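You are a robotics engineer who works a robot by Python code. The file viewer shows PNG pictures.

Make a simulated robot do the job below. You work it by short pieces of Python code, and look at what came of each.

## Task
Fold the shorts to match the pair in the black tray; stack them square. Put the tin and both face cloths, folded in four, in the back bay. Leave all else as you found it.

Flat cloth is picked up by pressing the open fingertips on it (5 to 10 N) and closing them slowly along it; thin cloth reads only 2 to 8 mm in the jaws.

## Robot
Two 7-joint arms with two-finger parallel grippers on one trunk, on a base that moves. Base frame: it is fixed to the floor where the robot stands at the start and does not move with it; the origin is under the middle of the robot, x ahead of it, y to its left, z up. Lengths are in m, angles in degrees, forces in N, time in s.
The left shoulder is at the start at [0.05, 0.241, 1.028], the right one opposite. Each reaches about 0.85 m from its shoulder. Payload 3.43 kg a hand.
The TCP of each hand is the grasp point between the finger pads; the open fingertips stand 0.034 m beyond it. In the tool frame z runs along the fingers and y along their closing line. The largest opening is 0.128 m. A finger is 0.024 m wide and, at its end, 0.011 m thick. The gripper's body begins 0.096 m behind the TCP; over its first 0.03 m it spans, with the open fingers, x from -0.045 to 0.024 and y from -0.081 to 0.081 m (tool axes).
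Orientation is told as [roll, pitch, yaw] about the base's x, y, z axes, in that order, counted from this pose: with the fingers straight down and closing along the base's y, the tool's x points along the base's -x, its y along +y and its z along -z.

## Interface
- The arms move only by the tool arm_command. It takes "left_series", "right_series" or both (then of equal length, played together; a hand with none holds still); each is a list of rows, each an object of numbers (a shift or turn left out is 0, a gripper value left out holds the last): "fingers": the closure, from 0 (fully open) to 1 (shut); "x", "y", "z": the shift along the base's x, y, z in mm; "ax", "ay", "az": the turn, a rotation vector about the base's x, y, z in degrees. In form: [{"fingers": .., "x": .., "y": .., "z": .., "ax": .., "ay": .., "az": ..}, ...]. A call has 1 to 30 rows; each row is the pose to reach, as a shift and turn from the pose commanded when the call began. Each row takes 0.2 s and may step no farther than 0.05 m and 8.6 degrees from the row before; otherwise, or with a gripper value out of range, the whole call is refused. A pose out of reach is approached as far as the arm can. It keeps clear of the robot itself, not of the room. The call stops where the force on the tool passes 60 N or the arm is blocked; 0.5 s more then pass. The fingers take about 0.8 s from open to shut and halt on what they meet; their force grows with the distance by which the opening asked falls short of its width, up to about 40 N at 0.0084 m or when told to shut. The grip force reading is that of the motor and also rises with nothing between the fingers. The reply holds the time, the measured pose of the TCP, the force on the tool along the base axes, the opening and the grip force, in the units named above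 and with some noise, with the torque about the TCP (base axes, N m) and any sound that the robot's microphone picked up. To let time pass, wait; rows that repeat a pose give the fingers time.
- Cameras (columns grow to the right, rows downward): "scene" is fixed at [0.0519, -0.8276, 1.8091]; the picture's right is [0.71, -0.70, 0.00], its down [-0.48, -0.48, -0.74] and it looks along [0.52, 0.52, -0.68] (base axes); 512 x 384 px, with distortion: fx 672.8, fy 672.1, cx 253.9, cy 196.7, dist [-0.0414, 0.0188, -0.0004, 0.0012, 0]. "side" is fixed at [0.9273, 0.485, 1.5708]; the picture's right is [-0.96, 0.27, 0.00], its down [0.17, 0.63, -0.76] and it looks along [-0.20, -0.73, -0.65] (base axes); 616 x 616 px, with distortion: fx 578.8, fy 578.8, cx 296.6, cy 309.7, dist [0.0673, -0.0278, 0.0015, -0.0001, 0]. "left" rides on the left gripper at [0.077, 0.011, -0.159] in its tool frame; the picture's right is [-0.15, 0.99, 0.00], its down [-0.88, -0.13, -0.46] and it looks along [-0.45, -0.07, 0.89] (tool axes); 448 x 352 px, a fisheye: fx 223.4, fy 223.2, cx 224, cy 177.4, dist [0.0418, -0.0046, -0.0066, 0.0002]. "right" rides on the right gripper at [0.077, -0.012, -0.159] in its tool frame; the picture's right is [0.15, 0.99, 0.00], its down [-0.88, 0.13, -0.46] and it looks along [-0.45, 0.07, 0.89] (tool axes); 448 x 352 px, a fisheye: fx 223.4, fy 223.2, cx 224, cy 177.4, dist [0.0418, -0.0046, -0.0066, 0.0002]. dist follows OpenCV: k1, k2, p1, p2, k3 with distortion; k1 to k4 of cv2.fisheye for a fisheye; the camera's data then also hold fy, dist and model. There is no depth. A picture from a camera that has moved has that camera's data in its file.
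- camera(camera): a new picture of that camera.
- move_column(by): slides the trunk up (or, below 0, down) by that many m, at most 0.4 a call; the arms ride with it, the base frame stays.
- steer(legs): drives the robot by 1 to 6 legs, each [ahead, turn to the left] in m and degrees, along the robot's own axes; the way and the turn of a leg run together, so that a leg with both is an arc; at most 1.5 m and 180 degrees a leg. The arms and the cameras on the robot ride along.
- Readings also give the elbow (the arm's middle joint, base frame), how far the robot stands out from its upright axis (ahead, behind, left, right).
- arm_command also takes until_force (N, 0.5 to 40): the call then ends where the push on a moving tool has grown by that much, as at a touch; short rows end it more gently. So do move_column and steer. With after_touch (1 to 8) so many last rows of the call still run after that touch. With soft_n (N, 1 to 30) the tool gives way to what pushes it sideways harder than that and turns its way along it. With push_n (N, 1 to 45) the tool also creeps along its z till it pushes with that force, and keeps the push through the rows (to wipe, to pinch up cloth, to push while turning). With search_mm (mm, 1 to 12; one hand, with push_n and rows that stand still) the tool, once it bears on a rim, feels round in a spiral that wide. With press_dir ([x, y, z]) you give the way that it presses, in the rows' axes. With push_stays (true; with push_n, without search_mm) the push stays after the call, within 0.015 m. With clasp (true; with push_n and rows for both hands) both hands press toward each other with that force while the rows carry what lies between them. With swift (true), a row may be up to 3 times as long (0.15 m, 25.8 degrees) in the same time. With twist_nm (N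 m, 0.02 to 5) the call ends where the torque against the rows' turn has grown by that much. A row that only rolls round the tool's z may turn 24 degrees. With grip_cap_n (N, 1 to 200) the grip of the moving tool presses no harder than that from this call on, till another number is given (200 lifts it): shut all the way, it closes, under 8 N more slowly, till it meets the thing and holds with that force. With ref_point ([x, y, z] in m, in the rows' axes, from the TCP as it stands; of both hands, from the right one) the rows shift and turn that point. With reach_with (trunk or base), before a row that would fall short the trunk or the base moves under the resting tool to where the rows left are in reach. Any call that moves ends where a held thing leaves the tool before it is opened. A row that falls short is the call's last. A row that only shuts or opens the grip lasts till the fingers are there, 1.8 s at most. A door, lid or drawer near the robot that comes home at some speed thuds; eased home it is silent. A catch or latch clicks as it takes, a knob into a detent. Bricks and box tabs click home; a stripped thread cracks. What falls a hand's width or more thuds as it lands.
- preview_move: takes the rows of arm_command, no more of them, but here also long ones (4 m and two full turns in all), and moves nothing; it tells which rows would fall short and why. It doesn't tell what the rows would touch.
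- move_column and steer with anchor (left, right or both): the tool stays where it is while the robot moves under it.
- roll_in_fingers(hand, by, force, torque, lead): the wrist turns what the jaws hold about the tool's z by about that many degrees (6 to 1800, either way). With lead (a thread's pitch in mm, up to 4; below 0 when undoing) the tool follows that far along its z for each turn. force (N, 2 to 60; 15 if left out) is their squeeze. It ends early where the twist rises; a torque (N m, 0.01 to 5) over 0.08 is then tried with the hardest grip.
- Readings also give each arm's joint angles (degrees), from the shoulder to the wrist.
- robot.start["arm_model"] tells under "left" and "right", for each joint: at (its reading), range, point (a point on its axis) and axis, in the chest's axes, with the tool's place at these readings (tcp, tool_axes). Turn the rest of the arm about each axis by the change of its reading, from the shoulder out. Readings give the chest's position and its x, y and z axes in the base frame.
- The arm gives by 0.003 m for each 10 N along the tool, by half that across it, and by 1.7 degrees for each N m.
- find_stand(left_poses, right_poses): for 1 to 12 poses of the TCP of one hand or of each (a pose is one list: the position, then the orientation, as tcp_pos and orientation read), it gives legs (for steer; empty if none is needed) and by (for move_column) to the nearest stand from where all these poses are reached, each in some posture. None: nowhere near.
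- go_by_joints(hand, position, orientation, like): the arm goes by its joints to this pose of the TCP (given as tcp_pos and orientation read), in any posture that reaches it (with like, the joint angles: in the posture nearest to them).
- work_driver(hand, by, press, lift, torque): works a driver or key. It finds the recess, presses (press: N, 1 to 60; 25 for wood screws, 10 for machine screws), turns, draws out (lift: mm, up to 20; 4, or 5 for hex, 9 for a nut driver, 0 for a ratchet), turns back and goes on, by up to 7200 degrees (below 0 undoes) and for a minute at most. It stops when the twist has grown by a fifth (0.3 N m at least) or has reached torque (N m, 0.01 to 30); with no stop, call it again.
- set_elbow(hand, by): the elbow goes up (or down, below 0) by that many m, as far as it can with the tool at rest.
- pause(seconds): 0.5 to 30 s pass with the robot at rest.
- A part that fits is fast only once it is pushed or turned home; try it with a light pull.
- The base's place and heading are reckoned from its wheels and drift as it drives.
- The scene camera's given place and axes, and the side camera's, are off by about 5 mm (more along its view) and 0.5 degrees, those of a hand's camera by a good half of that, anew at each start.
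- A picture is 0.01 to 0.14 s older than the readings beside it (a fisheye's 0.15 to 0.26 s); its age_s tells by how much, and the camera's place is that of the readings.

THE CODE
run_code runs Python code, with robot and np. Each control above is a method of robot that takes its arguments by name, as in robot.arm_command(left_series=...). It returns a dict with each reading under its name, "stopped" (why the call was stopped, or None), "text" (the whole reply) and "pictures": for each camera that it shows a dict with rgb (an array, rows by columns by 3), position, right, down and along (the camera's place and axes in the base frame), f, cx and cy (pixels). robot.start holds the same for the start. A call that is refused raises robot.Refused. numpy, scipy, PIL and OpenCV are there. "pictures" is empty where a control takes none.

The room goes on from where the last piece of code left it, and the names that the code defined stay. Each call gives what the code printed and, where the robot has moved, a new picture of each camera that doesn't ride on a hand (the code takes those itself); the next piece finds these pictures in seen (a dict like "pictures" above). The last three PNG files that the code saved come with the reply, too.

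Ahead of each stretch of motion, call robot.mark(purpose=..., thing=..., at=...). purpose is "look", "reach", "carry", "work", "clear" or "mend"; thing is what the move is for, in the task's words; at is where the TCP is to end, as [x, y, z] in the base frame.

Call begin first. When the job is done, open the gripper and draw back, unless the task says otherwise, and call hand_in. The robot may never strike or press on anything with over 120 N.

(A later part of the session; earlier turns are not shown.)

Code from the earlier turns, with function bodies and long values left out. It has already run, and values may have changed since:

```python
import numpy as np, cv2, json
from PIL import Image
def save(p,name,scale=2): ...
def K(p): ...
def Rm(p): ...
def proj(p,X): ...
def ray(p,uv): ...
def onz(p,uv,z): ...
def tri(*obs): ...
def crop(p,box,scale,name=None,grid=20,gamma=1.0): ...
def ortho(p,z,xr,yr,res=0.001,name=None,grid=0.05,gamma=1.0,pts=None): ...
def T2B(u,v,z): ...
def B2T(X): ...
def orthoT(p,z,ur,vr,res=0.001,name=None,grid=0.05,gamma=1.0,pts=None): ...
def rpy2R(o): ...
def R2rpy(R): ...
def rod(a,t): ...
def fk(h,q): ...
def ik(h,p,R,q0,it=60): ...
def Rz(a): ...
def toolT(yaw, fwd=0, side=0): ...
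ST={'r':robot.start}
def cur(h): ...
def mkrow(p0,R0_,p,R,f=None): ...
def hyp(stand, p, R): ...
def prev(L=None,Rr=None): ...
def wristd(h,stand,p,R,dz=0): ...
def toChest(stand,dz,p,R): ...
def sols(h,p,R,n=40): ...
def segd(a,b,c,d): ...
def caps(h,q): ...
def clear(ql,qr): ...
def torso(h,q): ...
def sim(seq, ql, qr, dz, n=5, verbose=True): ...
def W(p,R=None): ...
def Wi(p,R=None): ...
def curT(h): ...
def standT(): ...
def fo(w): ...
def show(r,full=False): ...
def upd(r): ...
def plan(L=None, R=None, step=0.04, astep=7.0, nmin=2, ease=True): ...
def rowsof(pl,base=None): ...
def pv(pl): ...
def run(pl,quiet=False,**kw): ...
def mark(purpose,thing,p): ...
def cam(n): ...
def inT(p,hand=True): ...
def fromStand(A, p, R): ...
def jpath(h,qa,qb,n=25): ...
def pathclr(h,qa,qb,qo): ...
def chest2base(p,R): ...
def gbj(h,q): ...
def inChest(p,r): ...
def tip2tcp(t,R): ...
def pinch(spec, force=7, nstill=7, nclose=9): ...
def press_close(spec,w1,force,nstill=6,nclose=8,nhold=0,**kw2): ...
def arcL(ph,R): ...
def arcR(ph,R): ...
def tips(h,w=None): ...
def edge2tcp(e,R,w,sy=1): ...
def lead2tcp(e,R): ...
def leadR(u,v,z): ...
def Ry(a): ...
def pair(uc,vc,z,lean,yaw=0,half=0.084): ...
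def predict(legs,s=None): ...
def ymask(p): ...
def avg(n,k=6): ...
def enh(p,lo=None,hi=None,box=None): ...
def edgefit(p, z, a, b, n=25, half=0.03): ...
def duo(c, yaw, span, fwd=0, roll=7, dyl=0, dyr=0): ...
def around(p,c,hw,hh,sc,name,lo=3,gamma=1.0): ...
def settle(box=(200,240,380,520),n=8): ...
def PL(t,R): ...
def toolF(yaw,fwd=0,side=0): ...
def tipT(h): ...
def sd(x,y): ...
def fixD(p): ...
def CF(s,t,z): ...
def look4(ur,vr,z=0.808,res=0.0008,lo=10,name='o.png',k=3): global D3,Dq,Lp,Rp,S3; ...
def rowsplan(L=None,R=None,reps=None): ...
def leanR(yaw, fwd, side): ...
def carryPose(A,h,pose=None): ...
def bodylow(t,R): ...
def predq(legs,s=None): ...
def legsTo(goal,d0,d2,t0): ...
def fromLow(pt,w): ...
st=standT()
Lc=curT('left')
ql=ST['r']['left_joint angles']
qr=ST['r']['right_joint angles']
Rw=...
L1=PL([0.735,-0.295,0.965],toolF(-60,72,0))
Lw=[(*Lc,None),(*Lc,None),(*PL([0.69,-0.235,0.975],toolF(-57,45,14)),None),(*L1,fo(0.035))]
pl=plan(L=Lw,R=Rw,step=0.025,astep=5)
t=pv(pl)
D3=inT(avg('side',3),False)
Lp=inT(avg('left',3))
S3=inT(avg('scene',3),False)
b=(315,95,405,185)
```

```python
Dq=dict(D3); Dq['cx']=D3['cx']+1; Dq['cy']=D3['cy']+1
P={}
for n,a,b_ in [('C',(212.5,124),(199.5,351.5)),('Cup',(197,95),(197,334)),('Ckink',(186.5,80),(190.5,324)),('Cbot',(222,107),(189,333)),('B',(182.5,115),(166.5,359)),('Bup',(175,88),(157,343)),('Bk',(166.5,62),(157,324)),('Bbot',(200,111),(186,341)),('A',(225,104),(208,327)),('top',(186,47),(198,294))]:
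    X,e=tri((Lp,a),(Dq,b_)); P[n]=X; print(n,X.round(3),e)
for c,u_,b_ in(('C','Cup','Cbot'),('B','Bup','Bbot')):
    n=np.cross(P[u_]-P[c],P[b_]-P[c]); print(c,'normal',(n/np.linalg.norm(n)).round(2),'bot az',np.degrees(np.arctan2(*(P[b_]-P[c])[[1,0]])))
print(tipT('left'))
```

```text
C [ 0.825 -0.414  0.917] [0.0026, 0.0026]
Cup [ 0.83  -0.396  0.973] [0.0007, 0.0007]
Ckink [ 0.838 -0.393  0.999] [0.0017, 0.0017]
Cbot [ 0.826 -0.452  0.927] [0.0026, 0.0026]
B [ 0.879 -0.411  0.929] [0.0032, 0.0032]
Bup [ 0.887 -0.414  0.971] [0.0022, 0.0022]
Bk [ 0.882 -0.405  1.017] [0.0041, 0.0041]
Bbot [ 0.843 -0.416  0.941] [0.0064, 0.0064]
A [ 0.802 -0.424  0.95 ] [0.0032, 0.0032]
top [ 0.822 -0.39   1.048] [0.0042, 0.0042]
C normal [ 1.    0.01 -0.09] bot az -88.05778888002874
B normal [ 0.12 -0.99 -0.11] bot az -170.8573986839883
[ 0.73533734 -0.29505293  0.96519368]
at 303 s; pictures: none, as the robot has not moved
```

```python
RB=toolF(-82,84,0); tipB=np.array([0.828,-0.440,0.929]); gB=tip2tcp(tipB,RB); preB=gB-0.052*RB[:,2]
ql=ST['r']['left_joint angles']; qr=ST['r']['right_joint angles']; Rr=curT('right')
sim([(st,curT('left'),Rr),(st,(preB,RB),Rr),(st,(gB,RB),Rr)],ql,qr,0.116)
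pl=plan(L=[(preB,RB,fo(0.028))],step=0.03,astep=6); t=pv(pl); print(len(pl['left']),t)
if t.startswith('every'):
    mark('reach','white face cloth',gB); r=run(pl)
    D3=inT(avg('side',2),False); Lp=inT(avg('left',3)); Dq=dict(D3); Dq['cx']=D3['cx']+1; Dq['cy']=D3['cy']+1
    b=(125,265,275,395); crop(enh(D3,3,box=b),b,7,'d.png',grid=10)
    b=(165,80,275,200); crop(enh(Lp,15,box=b),b,8,'l.png',grid=10,gamma=1.2)
    print(proj(Lp,P['C']),proj(Lp,P['Cbot']),proj(Lp,P['B']))
```

```text
L [ 60.  72. -74. 117. -41.  26. -68.] 0.000 0.179 | R [ 112.   10.  -94.   70.   89. -103.  106.] 0.000 0.176 | clr (np.float64(0.184), 5, 5)
L [ 57.  33. -67.  68. -29.  59. -94.] 0.000 0.226 | R [ 112.   10.  -94.   70.   89. -103.  106.] 0.000 0.176 | clr (np.float64(0.1), 5, 5)
L [ 58.  27. -69.  67. -31.  54. -93.] 0.000 0.21 | R [ 112.   10.  -94.   70.   89. -103.  106.] 0.000 0.176 | clr (np.float64(0.082), 5, 5)
6 every row is in reach
left tcpT [ 0.8158 -0.3554  0.9376] dir [ 0.13 -0.99 -0.1 ] cl [-0.99 -0.13  0.  ] F [5.4, -1.7, -3.6] w 0.0273 g 0.0 q [57.9, 32.7, -67.9, 68.2, -28.9, 59.5, -94.3]
right tcpT [ 0.8506 -0.4618  1.0815] dir [ 0.29 -0.23 -0.93] cl [0.64 0.77 0.  ] F [1.7, -0.8, 0.1] w 0.0088 g 36.3 q [111.9, 10.4, -94.2, 70.7, 89.5, -103.5, 106.1]
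t 305.1 stand (np.float64(0.2853), np.float64(-0.4613), np.float64(9.0)) chest [0.4028, -0.3729, 1.144]
  | left joints allow a turn about the tool's z of: [90.0, -300.0]
[[225.19092773 160.50068568]] [[226.54642129 137.51322556]] [[174.20943468 155.39492845]]
at 305 s; pictures: scene, side, d.png, l.png
```

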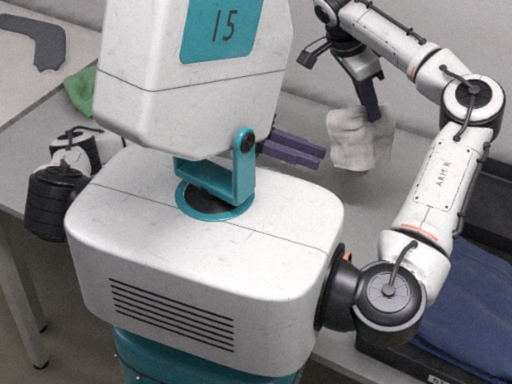

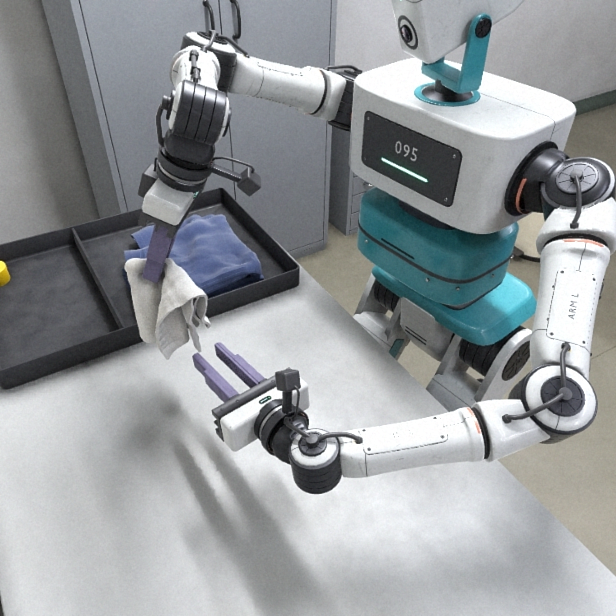

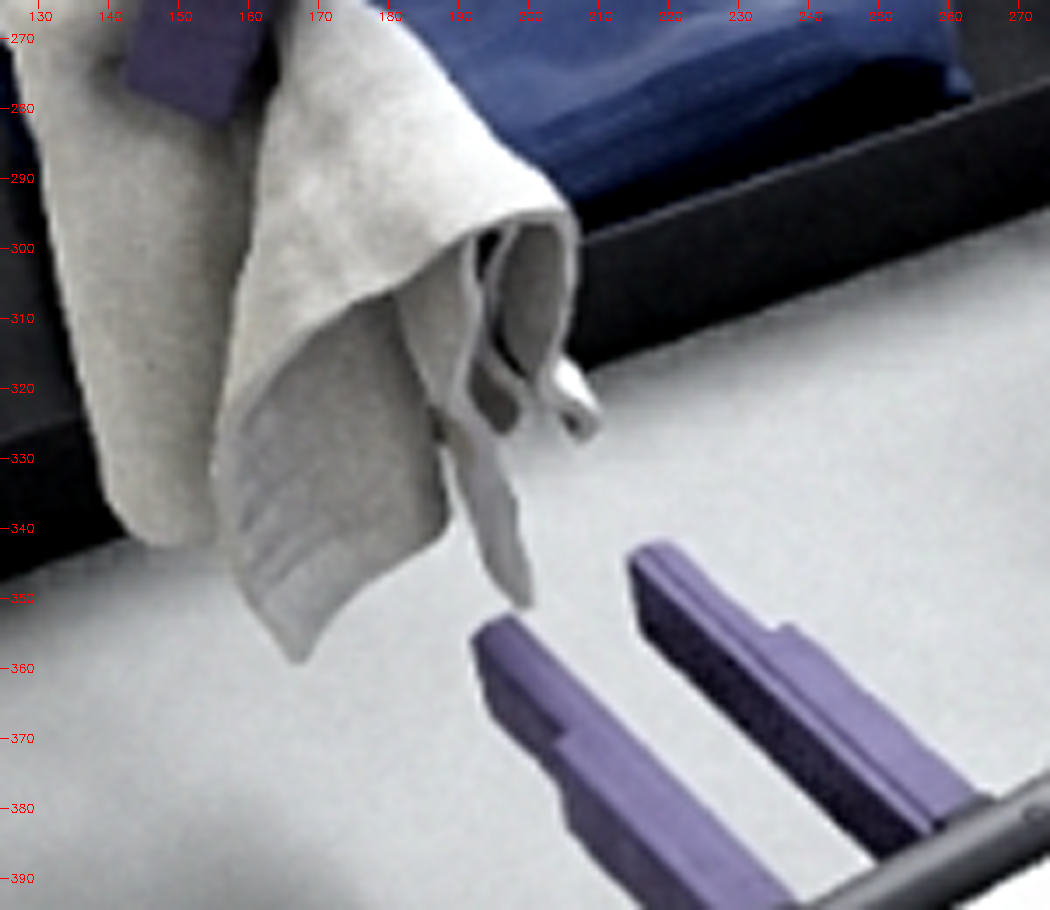

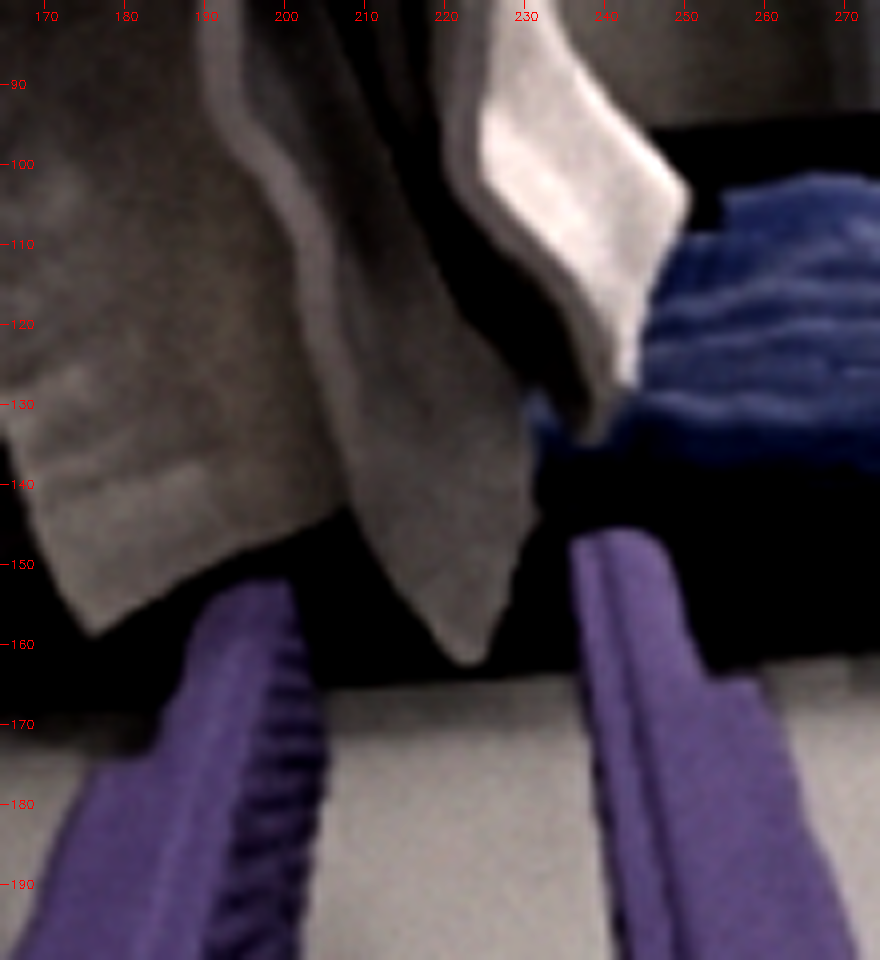

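```python
X,e=tri((Lp,(223,163)),(Dq,(199.5,351.5))); print(X.round(4),e,((X-tipB)@RB).round(4))
rel=(X-tipB)@RB
gB2=gB+RB@np.array([np.clip(rel[0]+0.014,-0.006,0.006),np.clip(rel[1]-0.001,-0.005,0.005),np.clip(rel[2]+0.026,-0.008,0.008)]); print(((gB2-gB)@RB).round(4))
pl=plan(L=[(gB2,RB,None)],step=0.02,nmin=4)
pl['left']+=[(gB2,RB,f) for f in (fo(0.016),1.0,1.0,1.0)]
r=run(pl)
D3=inT(avg('side',2),False); Lp=inT(avg('left',3))
b=(125,265,275,395); crop(enh(D3,3,box=b),b,7,'d.png',grid=10)
b=(165,80,275,200); crop(enh(Lp,5,box=b),b,8,'l.png',grid=10,gamma=0.9)
```

```text
[ 0.8258 -0.4144  0.916 ] [0.0029, 0.0029] [-0.0157 -0.0014 -0.0241]
[-0.0017 -0.0024  0.0019]
left tcpT [ 0.8261 -0.4077  0.9308] dir [ 0.14 -0.98 -0.1 ] cl [-0.99 -0.14  0.  ] F [5.7, -2.0, -3.2] w 0.0036 g 40.4 q [57.8, 26.4, -68.9, 66.9, -31.1, 54.0, -93.4]
right tcpT [ 0.8506 -0.4618  1.0815] dir [ 0.29 -0.23 -0.93] cl [0.64 0.77 0.  ] F [1.8, -0.7, 0.0] w 0.0088 g 36.0 q [111.9, 10.4, -94.3, 70.7, 89.5, -103.5, 106.1]
t 308.4 stand (np.float64(0.2853), np.float64(-0.4613), np.float64(9.0)) chest [0.4028, -0.3729, 1.144]
  | left joints allow a turn about the tool's z of: [90.0, -310.0]
at 308 s; pictures: scene, side, d.png, l.png
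```

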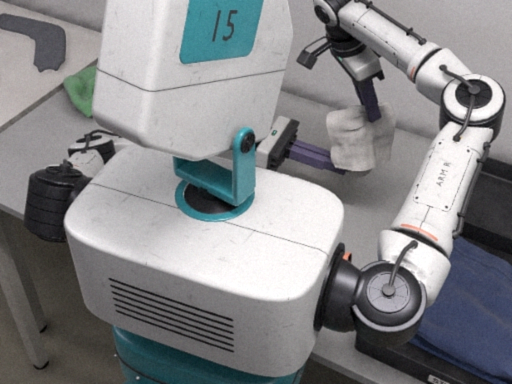

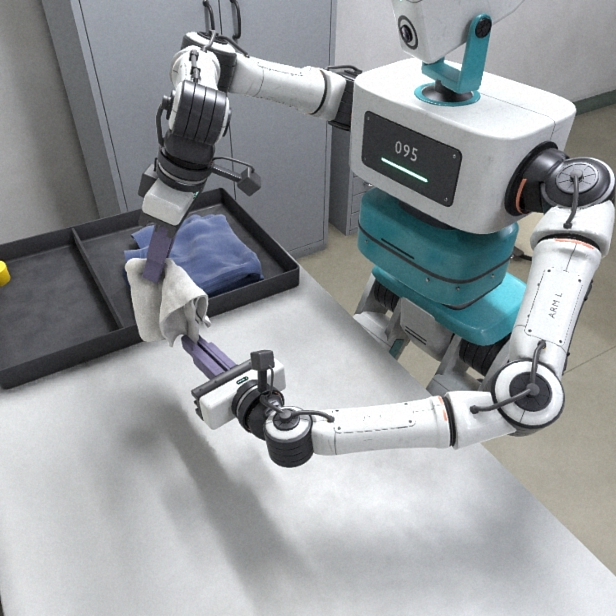

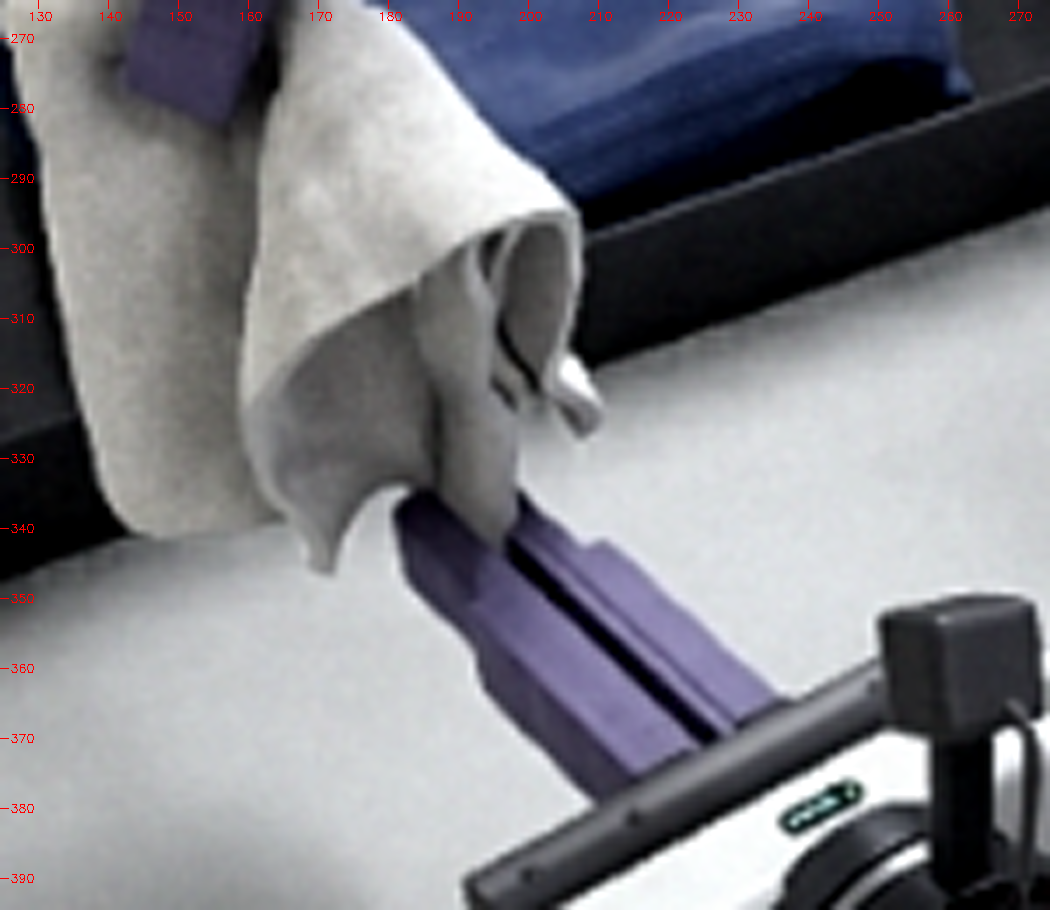

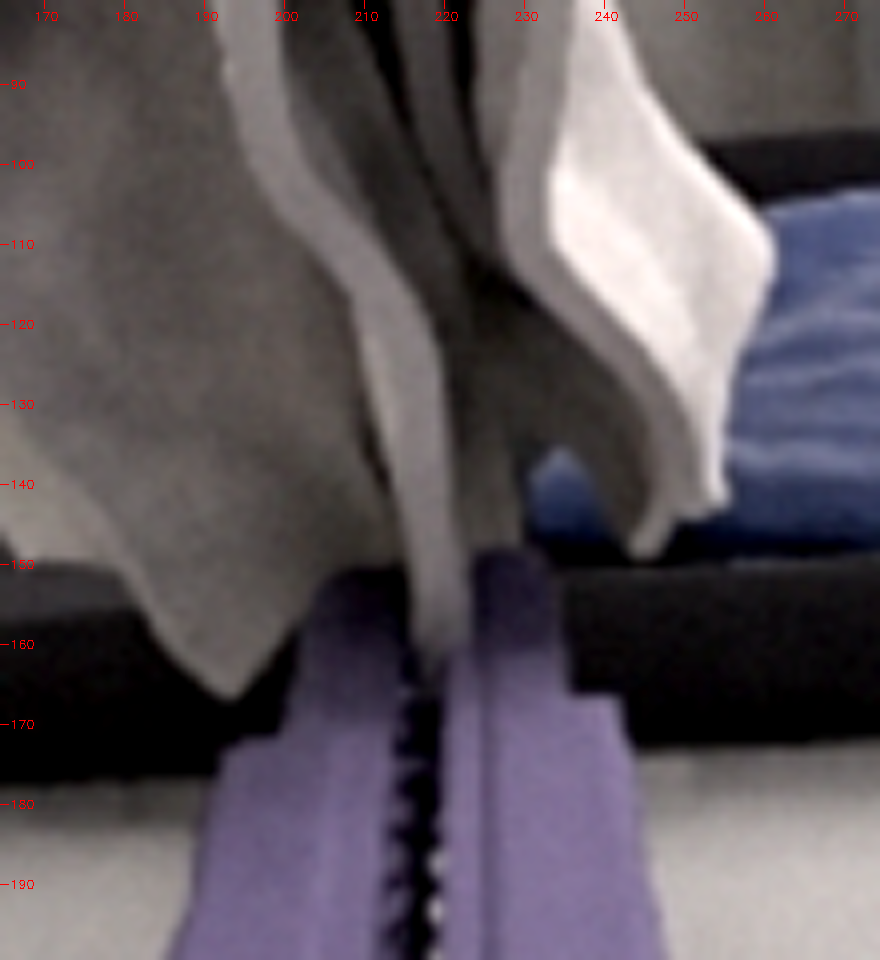

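```python
ql=ST['r']['left_joint angles']; qr=ST['r']['right_joint angles']; print(tipT('left'),tipT('right'))
Lw=[(*PL([0.822,-0.385,0.96],toolF(-83,70,0)),None),(*PL([0.815,-0.36,1.01],toolF(-84,56,4)),None),(*PL([0.81,-0.35,1.03],toolF(-84,52,6)),None),(*PL([0.80,-0.32,1.09],toolF(-85,42,10)),None),(*PL([0.79,-0.29,1.15],toolF(-85,32,14)),None),(*PL([0.79,-0.29,1.15],toolF(-85,32,14)),None)]
Rw=[(*PL([0.858,-0.472,1.035],toolT(-28,22,3)),None),(*PL([0.855,-0.478,1.01],toolT(-14,23,6)),None),(*PL([0.853,-0.48,1.005],toolT(-8,24,7)),fo(0.04)),(*PL([0.83,-0.52,1.02],toolT(12,34,7)),None),(*PL([0.79,-0.53,1.0],toolT(40,50,3)),None),(*PL([0.77,-0.50,0.975],toolT(62,64,0)),None)]
sim([(st,curT('left'),curT('right'))]+[(st,l[:2],w[:2]) for l,w in zip(Lw,Rw)],ql,qr,0.116)
for l,w in zip(Lw,Rw): print(round(np.linalg.norm(l[0]+0.034*l[1][:,2]-w[0]-0.034*w[1][:,2]),3),end=' ')
pl=rowsplan(Lw,Rw,[4,4,4,5,6,5]); print(pv(pl))
```

```text
[ 0.83093861 -0.44121676  0.92730642] [ 0.86030392 -0.46981314  1.04990969]
L [ 58.  27. -69.  66. -31.  54. -94.] 0.000 0.208 | R [ 112.   10.  -94.   70.   89. -103.  106.] 0.000 0.176 | clr (np.float64(0.083), 5, 5)
L [ 71.  36. -76.  75. -38.  57. -78.] 0.000 0.247 | R [111.  17. -93.  82.  87. -97.  99.] 0.000 0.191 | clr (np.float64(0.072), 5, 5)
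L [ 87.  41. -83.  83. -48.  58. -60.] 0.000 0.26 | R [108.  26. -93.  94.  83. -88.  90.] 0.000 0.198 | clr (np.float64(0.069), 5, 5)
L [ 92.  42. -84.  87. -52.  59. -54.] 0.000 0.26 | R [107.  30. -92.  98.  82. -85.  84.] 0.000 0.199 | clr (np.float64(0.079), 5, 3)
L [105.  43. -86.  87. -56.  68. -45.] 0.000 0.252 | R [107.  48. -91. 118.  77. -75.  68.] 0.000 0.172 | clr (np.float64(0.082), 5, 3)
L [116.  41. -87.  85. -59.  79. -40.] 0.000 0.239 | R [ 99.  71. -93. 135.  66. -50.  43.] 0.000 0.156 | clr (np.float64(0.146), 5, 3)
L [116.  41. -87.  85. -59.  79. -40.] 0.000 0.239 | R [  90.   77. -102.  131.   77.  -17.    6.] 0.000 0.158 | clr (np.float64(0.229), 5, 5)
0.12 0.125 0.139 0.214 0.283 0.274 every row is in reach
at 308 s; pictures: scene, side
```

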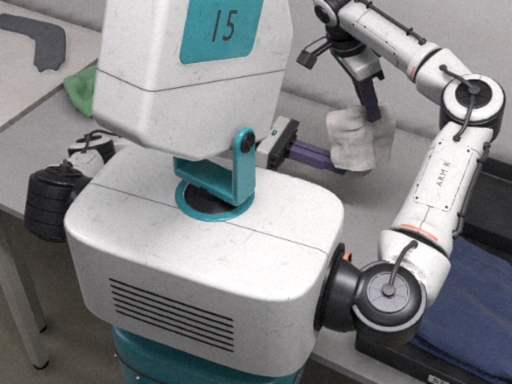

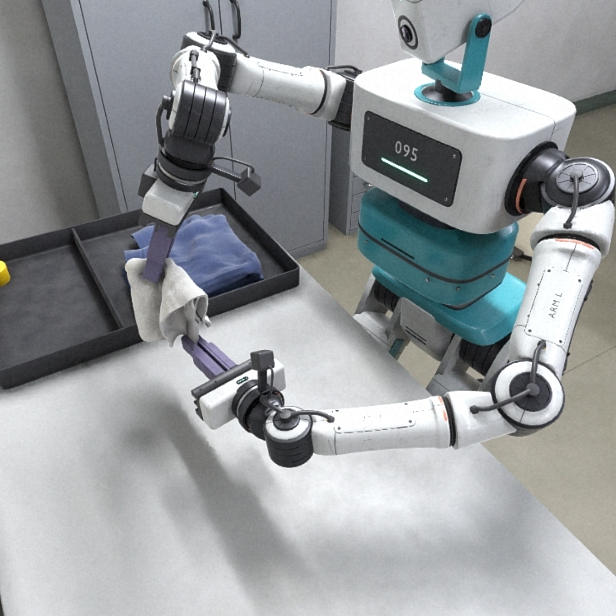

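```python
Lw[2]=(*PL([0.813,-0.357,1.02],toolF(-84,53,5)),None)
Rw[1]=(Rw[1][0],Rw[1][1],fo(0.015)); Rw[2]=(*PL([0.853,-0.476,1.008],toolT(-8,24,7)),fo(0.04))
pl=rowsplan(Lw,Rw,[4,4,4,6,6,5]); t=pv(pl); print(t)
if t.startswith('every'):
    mark('mend','white face cloth',Lw[-1][0]); r=run(pl); settle(box=(180,250,360,520),n=7)
    Rp=inT(avg('right',2)); D3=inT(avg('side',2),False); Lp=inT(avg('left',2)); S3=inT(cam('scene'),False)
    b=(170,240,380,540); crop(enh(D3,3,box=b),b,3.5,'d.png',grid=20); save(enh(Rp,3),'r.png',2); save(enh(Lp,3),'l.png',2)
```

```text
every row is in reach
left tcpT [ 0.7798 -0.2729  1.1777] dir [ 0.29 -0.49 -0.82] cl [-0.96 -0.21 -0.21] F [4.0, -0.2, -0.8] w 0.0035 g 40.5 q [117.1, 40.4, -87.7, 85.1, -58.7, 78.3, -40.4]
right tcpT [ 0.7565 -0.5275  0.99  ] dir [ 0.43  0.79 -0.43] cl [-0.88  0.47 -0.  ] F [-1.3, 0.2, 3.3] w 0.0404 g 0.1 q [87.4, 78.1, -98.7, 131.6, 77.5, -17.8, 4.8]
t 314.6 stand (np.float64(0.2853), np.float64(-0.4613), np.float64(9.0)) chest [0.4028, -0.373, 1.1439]
  | left joints allow a turn about the tool's z of: [130.0, -240.0]
  | right joints allow a turn about the tool's z of: [170.0, -210.0]
24.9 34.1 24.1 44.7 35.4 3.5
at 316 s; pictures: scene, side, d.png, r.png, l.png
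```

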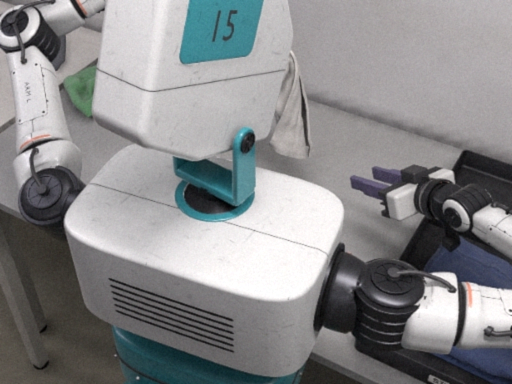

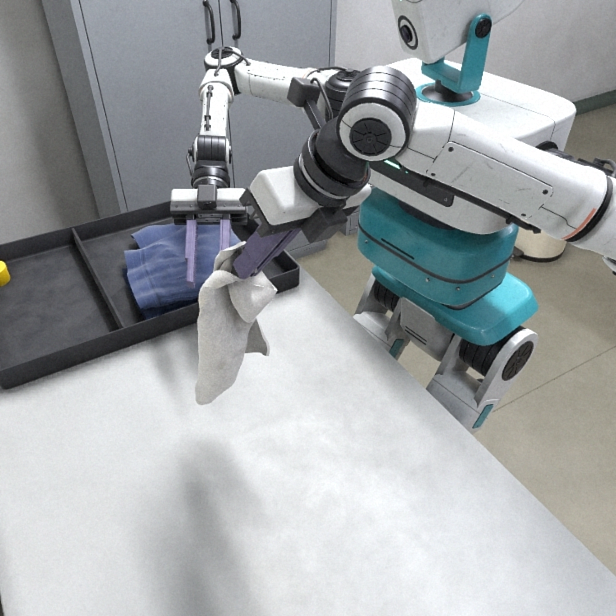

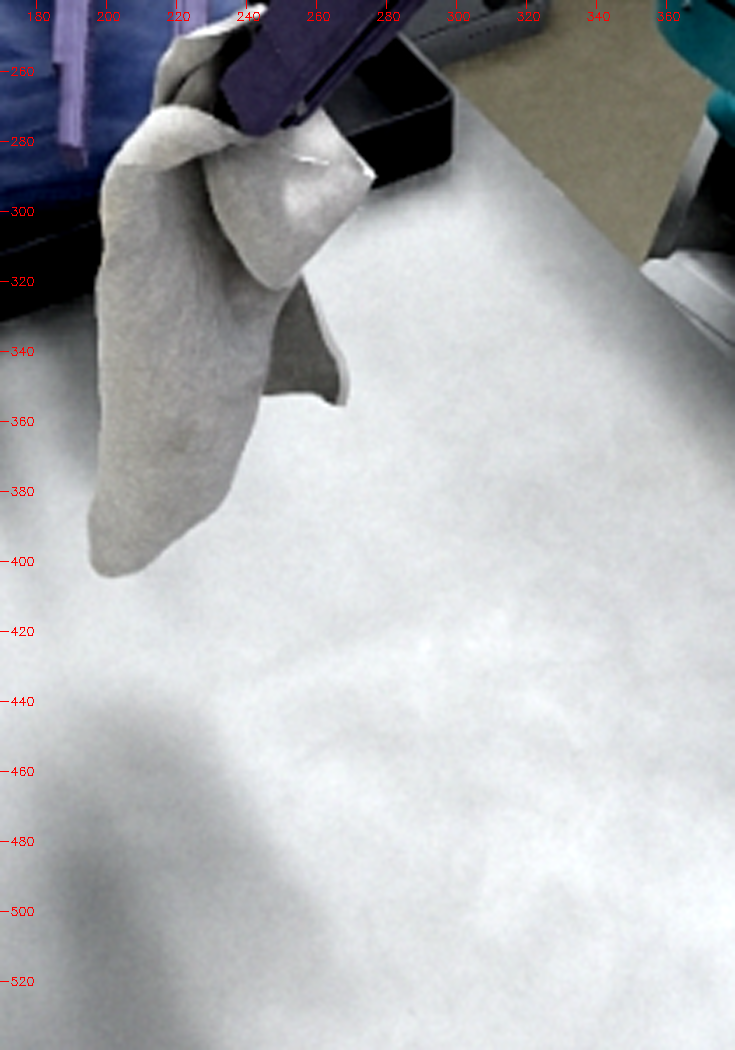

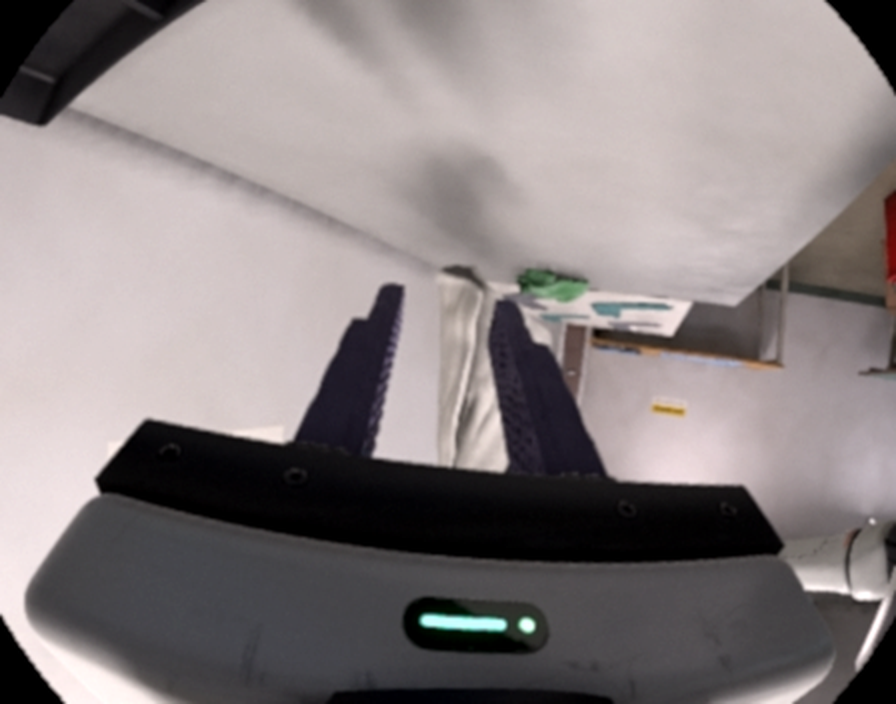

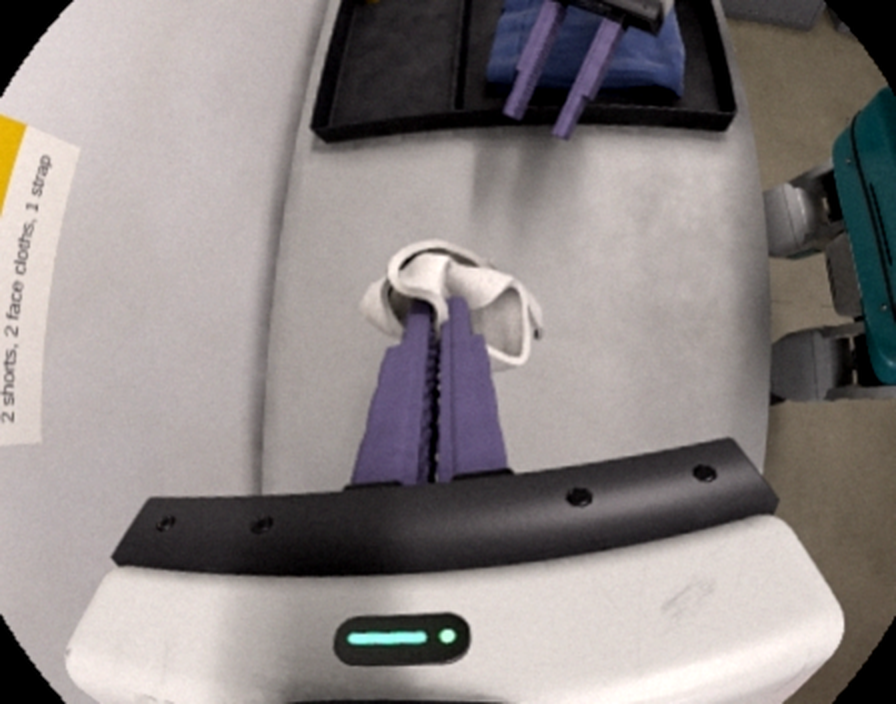

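```python
Rp=inT(avg('right',6)); D3=inT(avg('side',4),False); Lp=inT(avg('left',4)); S3=inT(avg('scene',4),False)
Dq=dict(D3); Dq['cx']=D3['cx']+1; Dq['cy']=D3['cy']+1
b=(185,230,295,415); im1=crop(enh(D3,3,box=b),b,5.5,None,grid=10)
b=(205,115,295,245); crop(enh(Rp,30,box=b),b,8,'r.png',grid=10,gamma=1.5); Image.fromarray(im1).save('d.png')
b=(170,105,285,200); im2=crop(enh(Lp,25,box=b),b,7,None,grid=10,gamma=1.5)
b=(262,45,322,165); im3=crop(enh(S3,5,box=b),b,5.55,None,grid=10)
h=min(im2.shape[0],im3.shape[0]); Image.fromarray(np.hstack([im2[:h],im3[:h]])).save('l.png')
print(tri((Lp,(270,167)),(Dq,(268,355))))
```

```text
(array([ 0.76081517, -0.29983491,  0.97864927]), [0.0009, 0.0009])
at 316 s; pictures: r.png, d.png, l.png
```

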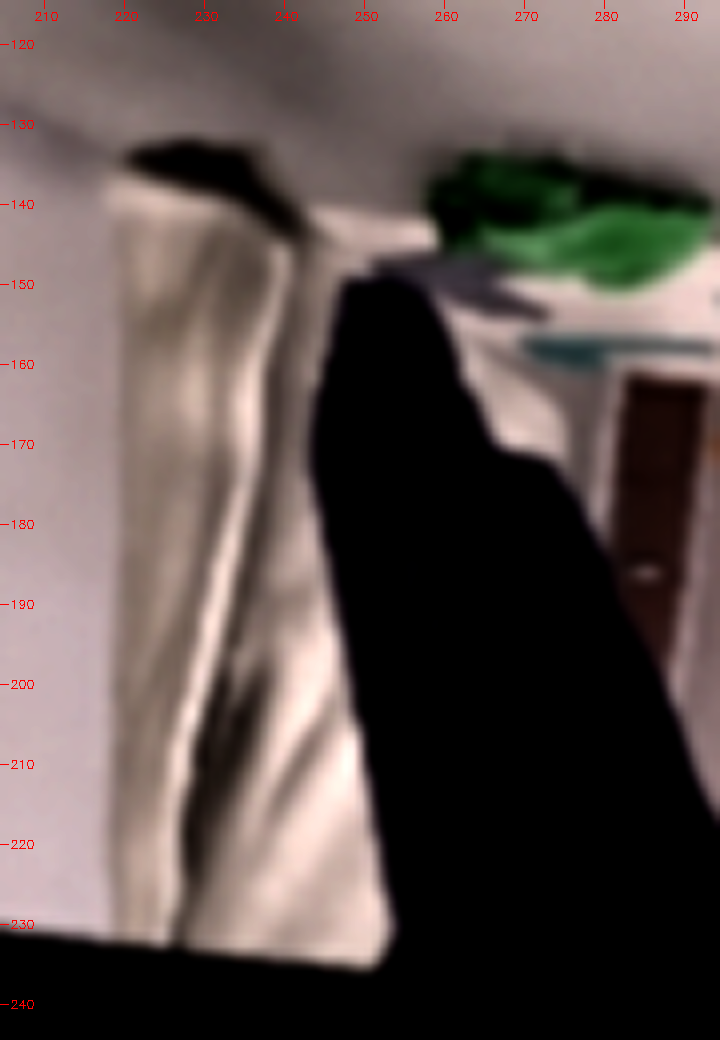

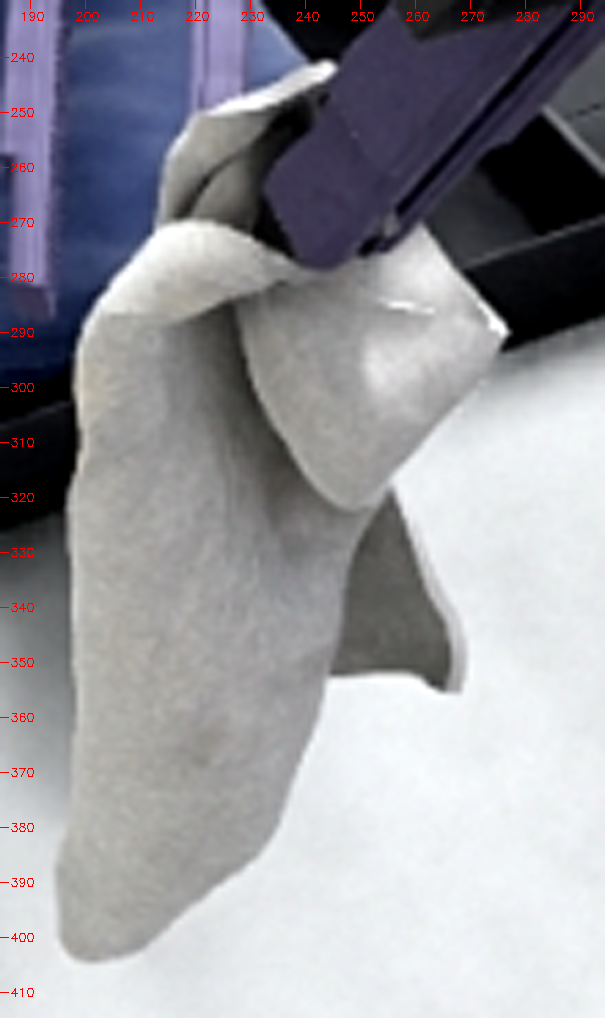

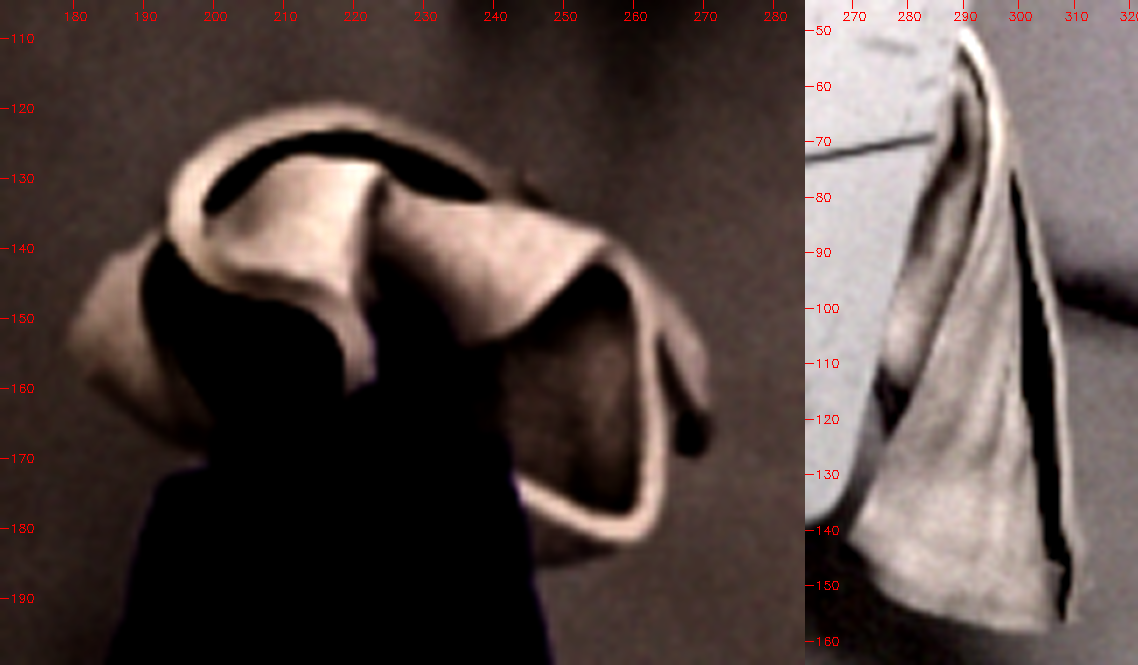

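```python
Dc=np.array([0.7608,-0.2998,0.9786]); print('D in scene',proj(S3,Dc),'in right',proj(Rp,Dc),'tipL',tipT('left'),proj(S3,tipT('left')))
print([proj(S3,t).round(1) for t in tips('right')])
# points along the wing's lower edge: scene pixels against the side picture's edge line
for s_ in [(270,141),(276,150),(285,155),(295,157),(305,158)]:
    best=min(((tri((S3,s_),(Dq,(x,352.5))),x) for x in np.arange(200,268,1.)),key=lambda a:a[0][1][0]); X=best[0][0]
    print(s_,best[1],X.round(3),best[0][1],proj(Rp,X).round(0))
for s_,r_ in [((305,158),(240,145)),((308,157),(238,143)),((310,147),(218,137))]: print(tri((S3,s_),(Rp,r_)))
print(tri((Dq,(201,404)),(Rp,(229,132))))
```

```text
D in scene [[267.27970753 146.30306298]] in right [[275.52002876 173.66409418]] tipL [ 0.78956787 -0.28953463  1.14970461] [[271.43444152  63.63750901]]
[array([[354.7, 187.9]]), array([[352.4, 176.2]]), array([[371.5, 180.5]]), array([[369.4, 168.9]])]
(270, 141) 261.0 [ 0.77  -0.301  0.987] [0.0003, 0.0003] [[270. 178.]]
(276, 150) 259.0 [ 0.766 -0.317  0.972] [0.0002, 0.0002] [[271. 169.]]
(285, 155) 249.0 [ 0.774 -0.334  0.961] [0.0003, 0.0003] [[265. 161.]]
(295, 157) 237.0 [ 0.787 -0.35   0.954] [0.0002, 0.0002] [[255. 154.]]
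(305, 158) 225.0 [ 0.801 -0.365  0.948] [0.0003, 0.0003] [[245. 148.]]
(array([ 0.8093151 , -0.36188658,  0.94173948]), [0.0013, 0.0013])
(array([ 0.81327011, -0.36556295,  0.94077371]), [0.0008, 0.0008])
(array([ 0.8581464 , -0.34811988,  0.92974345]), [0.0004, 0.0004])
(array([ 0.85874092, -0.31575567,  0.91320784]), [0.005, 0.005])
at 316 s; pictures: none, as the robot has not moved
```

```python
Lw=[(*PL([0.825,-0.292,1.135],toolF(-45,31,13)),None),(*PL([0.86,-0.295,1.12],toolF(-5,30,12)),None)]
Rw=[(*PL([0.765,-0.44,0.985],toolT(38,64,0)),None),(*PL([0.785,-0.365,0.985],toolT(14,65,0)),fo(0.04))]
ql=ST['r']['left_joint angles']; qr=ST['r']['right_joint angles']
sim([(st,curT('left'),curT('right'))]+[(st,l[:2],w[:2]) for l,w in zip(Lw,Rw)],ql,qr,0.116)
pl=plan(L=Lw,R=Rw,step=0.025,astep=5.5); t=pv(pl); print(len(pl['left']),t)
```

```text
L [117.  41. -88.  85. -59.  78. -41.] 0.000 0.238 | R [ 87.  77. -99. 131.  77. -18.   6.] 0.000 0.159 | clr (np.float64(0.229), 5, 5)
L [127.  35. -99.  94. -76.  71.  10.] 0.000 0.201 | R [ 74.  51. -84. 142.  20. -66.  72.] 0.007 0.072 | clr (np.float64(0.17), 5, 5)
L [ 130.   15. -109.   81.  -82.   79.   52.] 0.000 0.168 | R [  73.   13.  -86.  124.    9. -107.   87.] 0.000 0.057 | clr (np.float64(0.122), 5, 5)
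18 every row is in reach
at 316 s; pictures: scene, side
```

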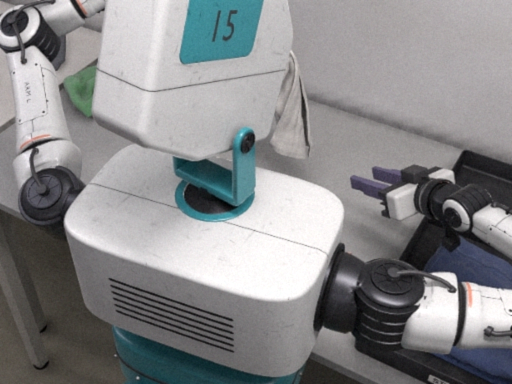

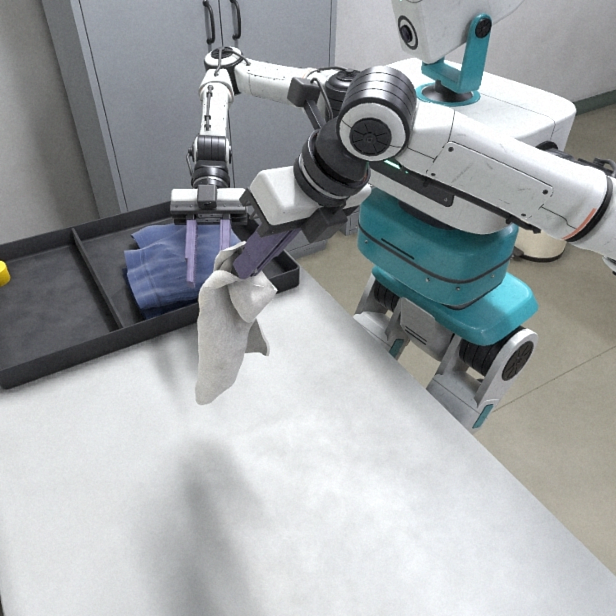

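```python
Lw=[(*PL([0.825,-0.288,1.13],toolF(-33,30,12)),None),(*PL([0.86,-0.285,1.11],toolF(20,28,8)),None)]
Rw=[(*PL([0.785,-0.44,0.975],toolT(50,64,0)),None),(*PL([0.81,-0.375,0.975],toolT(36,65,0)),fo(0.04))]
sim([(st,curT('left'),curT('right'))]+[(st,l[:2],w[:2]) for l,w in zip(Lw,Rw)],ql,qr,0.116)
pl=plan(L=Lw,R=Rw,step=0.025,astep=6); t=pv(pl); print(len(pl['left']),t)
if t.startswith('every'):
    mark('reach','white face cloth',Rw[-1][0]); r=run(pl); settle(box=(130,250,300,520),n=8)
    Rp=inT(avg('right',2)); D3=inT(avg('side',2),False); Lp=inT(avg('left',2)); S3=inT(avg('scene',2),False)
    c=np.array([0.86,-0.31,0.96])
    around(Rp,c,70,70,6,'r.png',lo=25); around(Lp,c,70,70,6,'l.png',lo=25); around(S3,c,60,70,6,'s.png',lo=10)
```

```text
L [117.  41. -88.  85. -59.  78. -41.] 0.000 0.238 | R [ 87.  77. -99. 131.  77. -18.   6.] 0.000 0.159 | clr (np.float64(0.229), 5, 5)
L [ 129.   31. -103.   94.  -78.   73.   25.] 0.000 0.19 | R [ 74.  60. -85. 135.  29. -41.  57.] 0.000 0.127 | clr (np.float64(0.174), 5, 5)
L [ 129.    7. -112.   70.  -78.   87.   69.] 0.000 0.152 | R [ 71.  36. -83. 129.  15. -70.  72.] 0.000 0.106 | clr (np.float64(0.122), 5, 5)
21 every row is in reach
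left tcpT [ 0.8473 -0.296   1.1395] dir [ 0.39  0.29 -0.87] cl [ 0.4  -0.91 -0.12] F [-0.1, 0.4, -0.9] w 0.0027 g 38.2 q [128.9, 6.6, -112.2, 70.1, -77.3, 86.6, 69.4]
right tcpT [ 0.7843 -0.3925  0.9891] dir [ 0.73  0.53 -0.42] cl [-0.59  0.81 -0.  ] F [-0.3, 0.5, 1.7] w 0.0404 g 0.1 q [72.7, 36.6, -84.7, 129.5, 15.0, -69.5, 74.2]
t 320.0 stand (np.float64(0.2853), np.float64(-0.4613), np.float64(9.0)) chest [0.403, -0.3731, 1.1445]
  | left joints allow a turn about the tool's z of: [240.0, -110.0]
  | right joints allow a turn about the tool's z of: [170.0, -320.0]
60.5 101.1 85.5 52.1 95.9 93.3 12.4 59.0
at 323 s; pictures: scene, side, r.png, l.png, s.png
```

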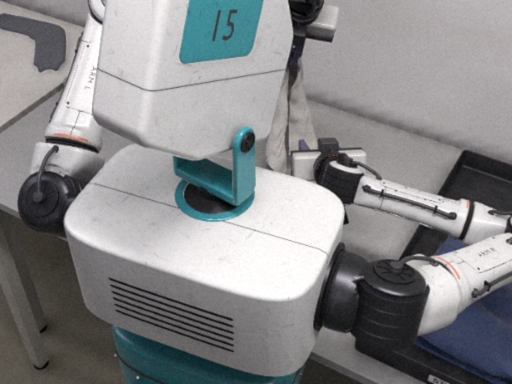

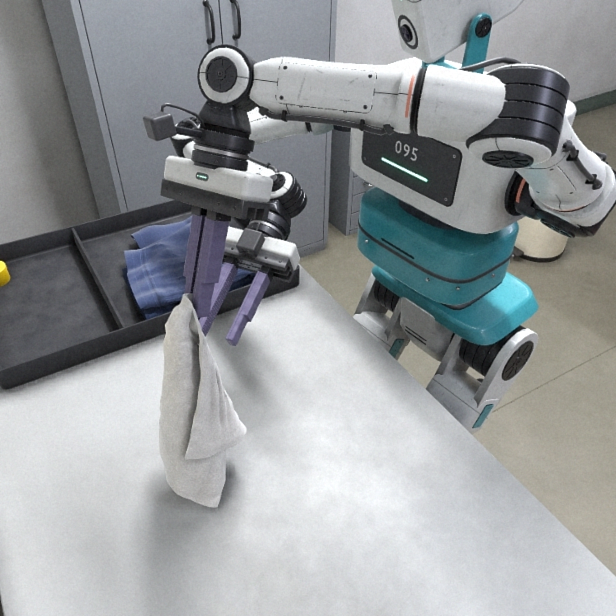

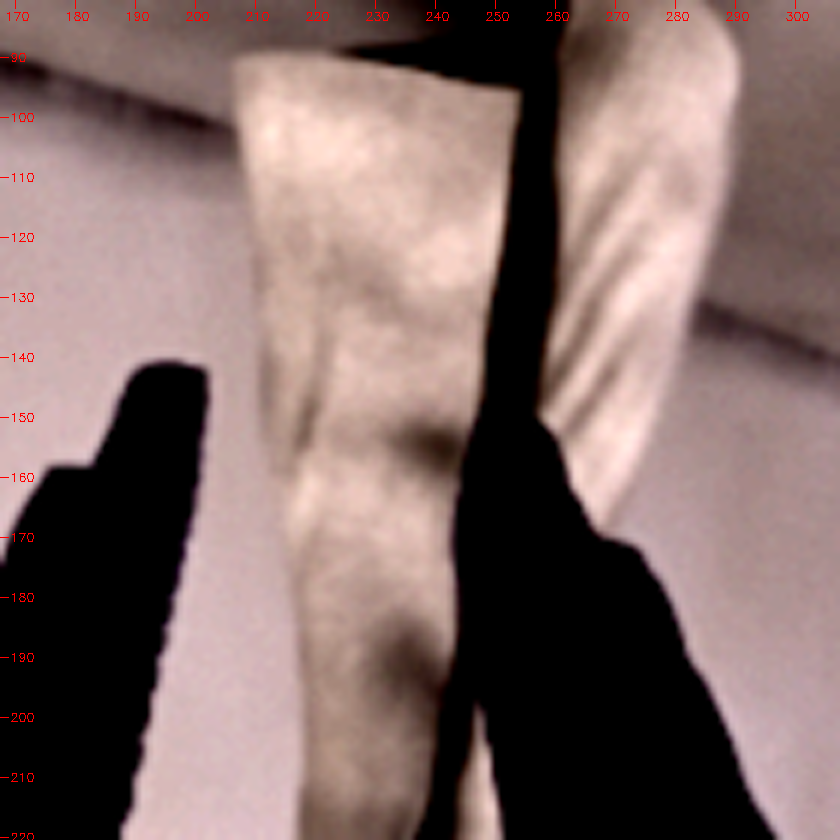

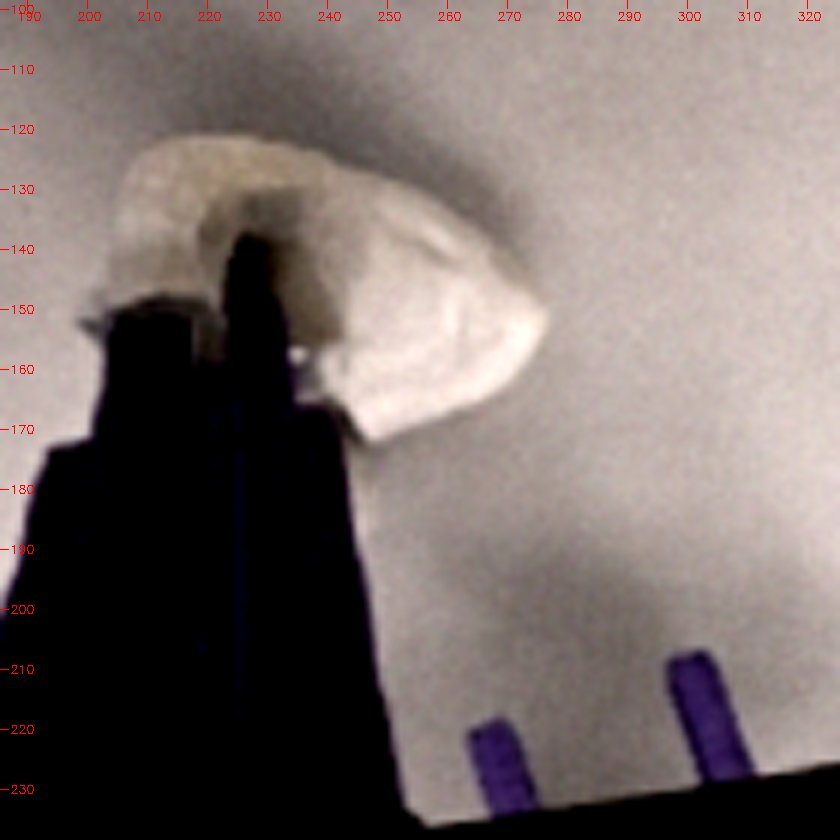

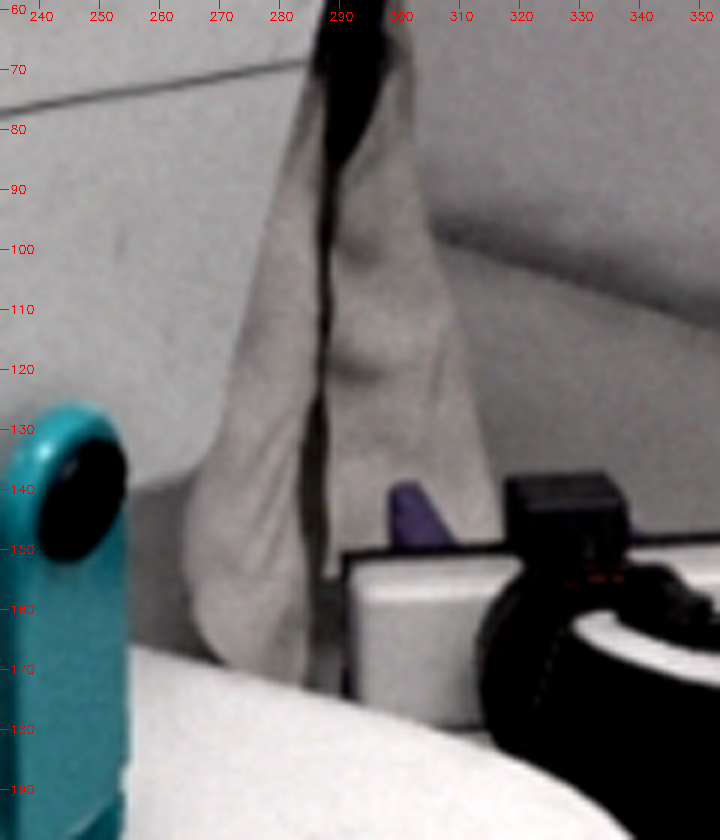

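```python
r=upd(robot.pause(seconds=2.0)); settle(box=(130,250,300,520),n=8)
Rp=inT(avg('right',3)); D3=inT(avg('side',3),False); Lp=inT(avg('left',3)); S3=inT(avg('scene',3),False)
b=(140,280,280,520); crop(enh(D3,3,box=b),b,4.4,'d.png',grid=10)
b=(170,10,330,245); crop(enh(Rp,10,box=b),b,4.4,'r.png',grid=10,gamma=1.3)
b=(180,100,300,200); crop(enh(Lp,25,box=b),b,7,'l.png',grid=10,gamma=1.5)
```

```text
3.6
at 325 s; pictures: scene, side, d.png, r.png, l.png
```

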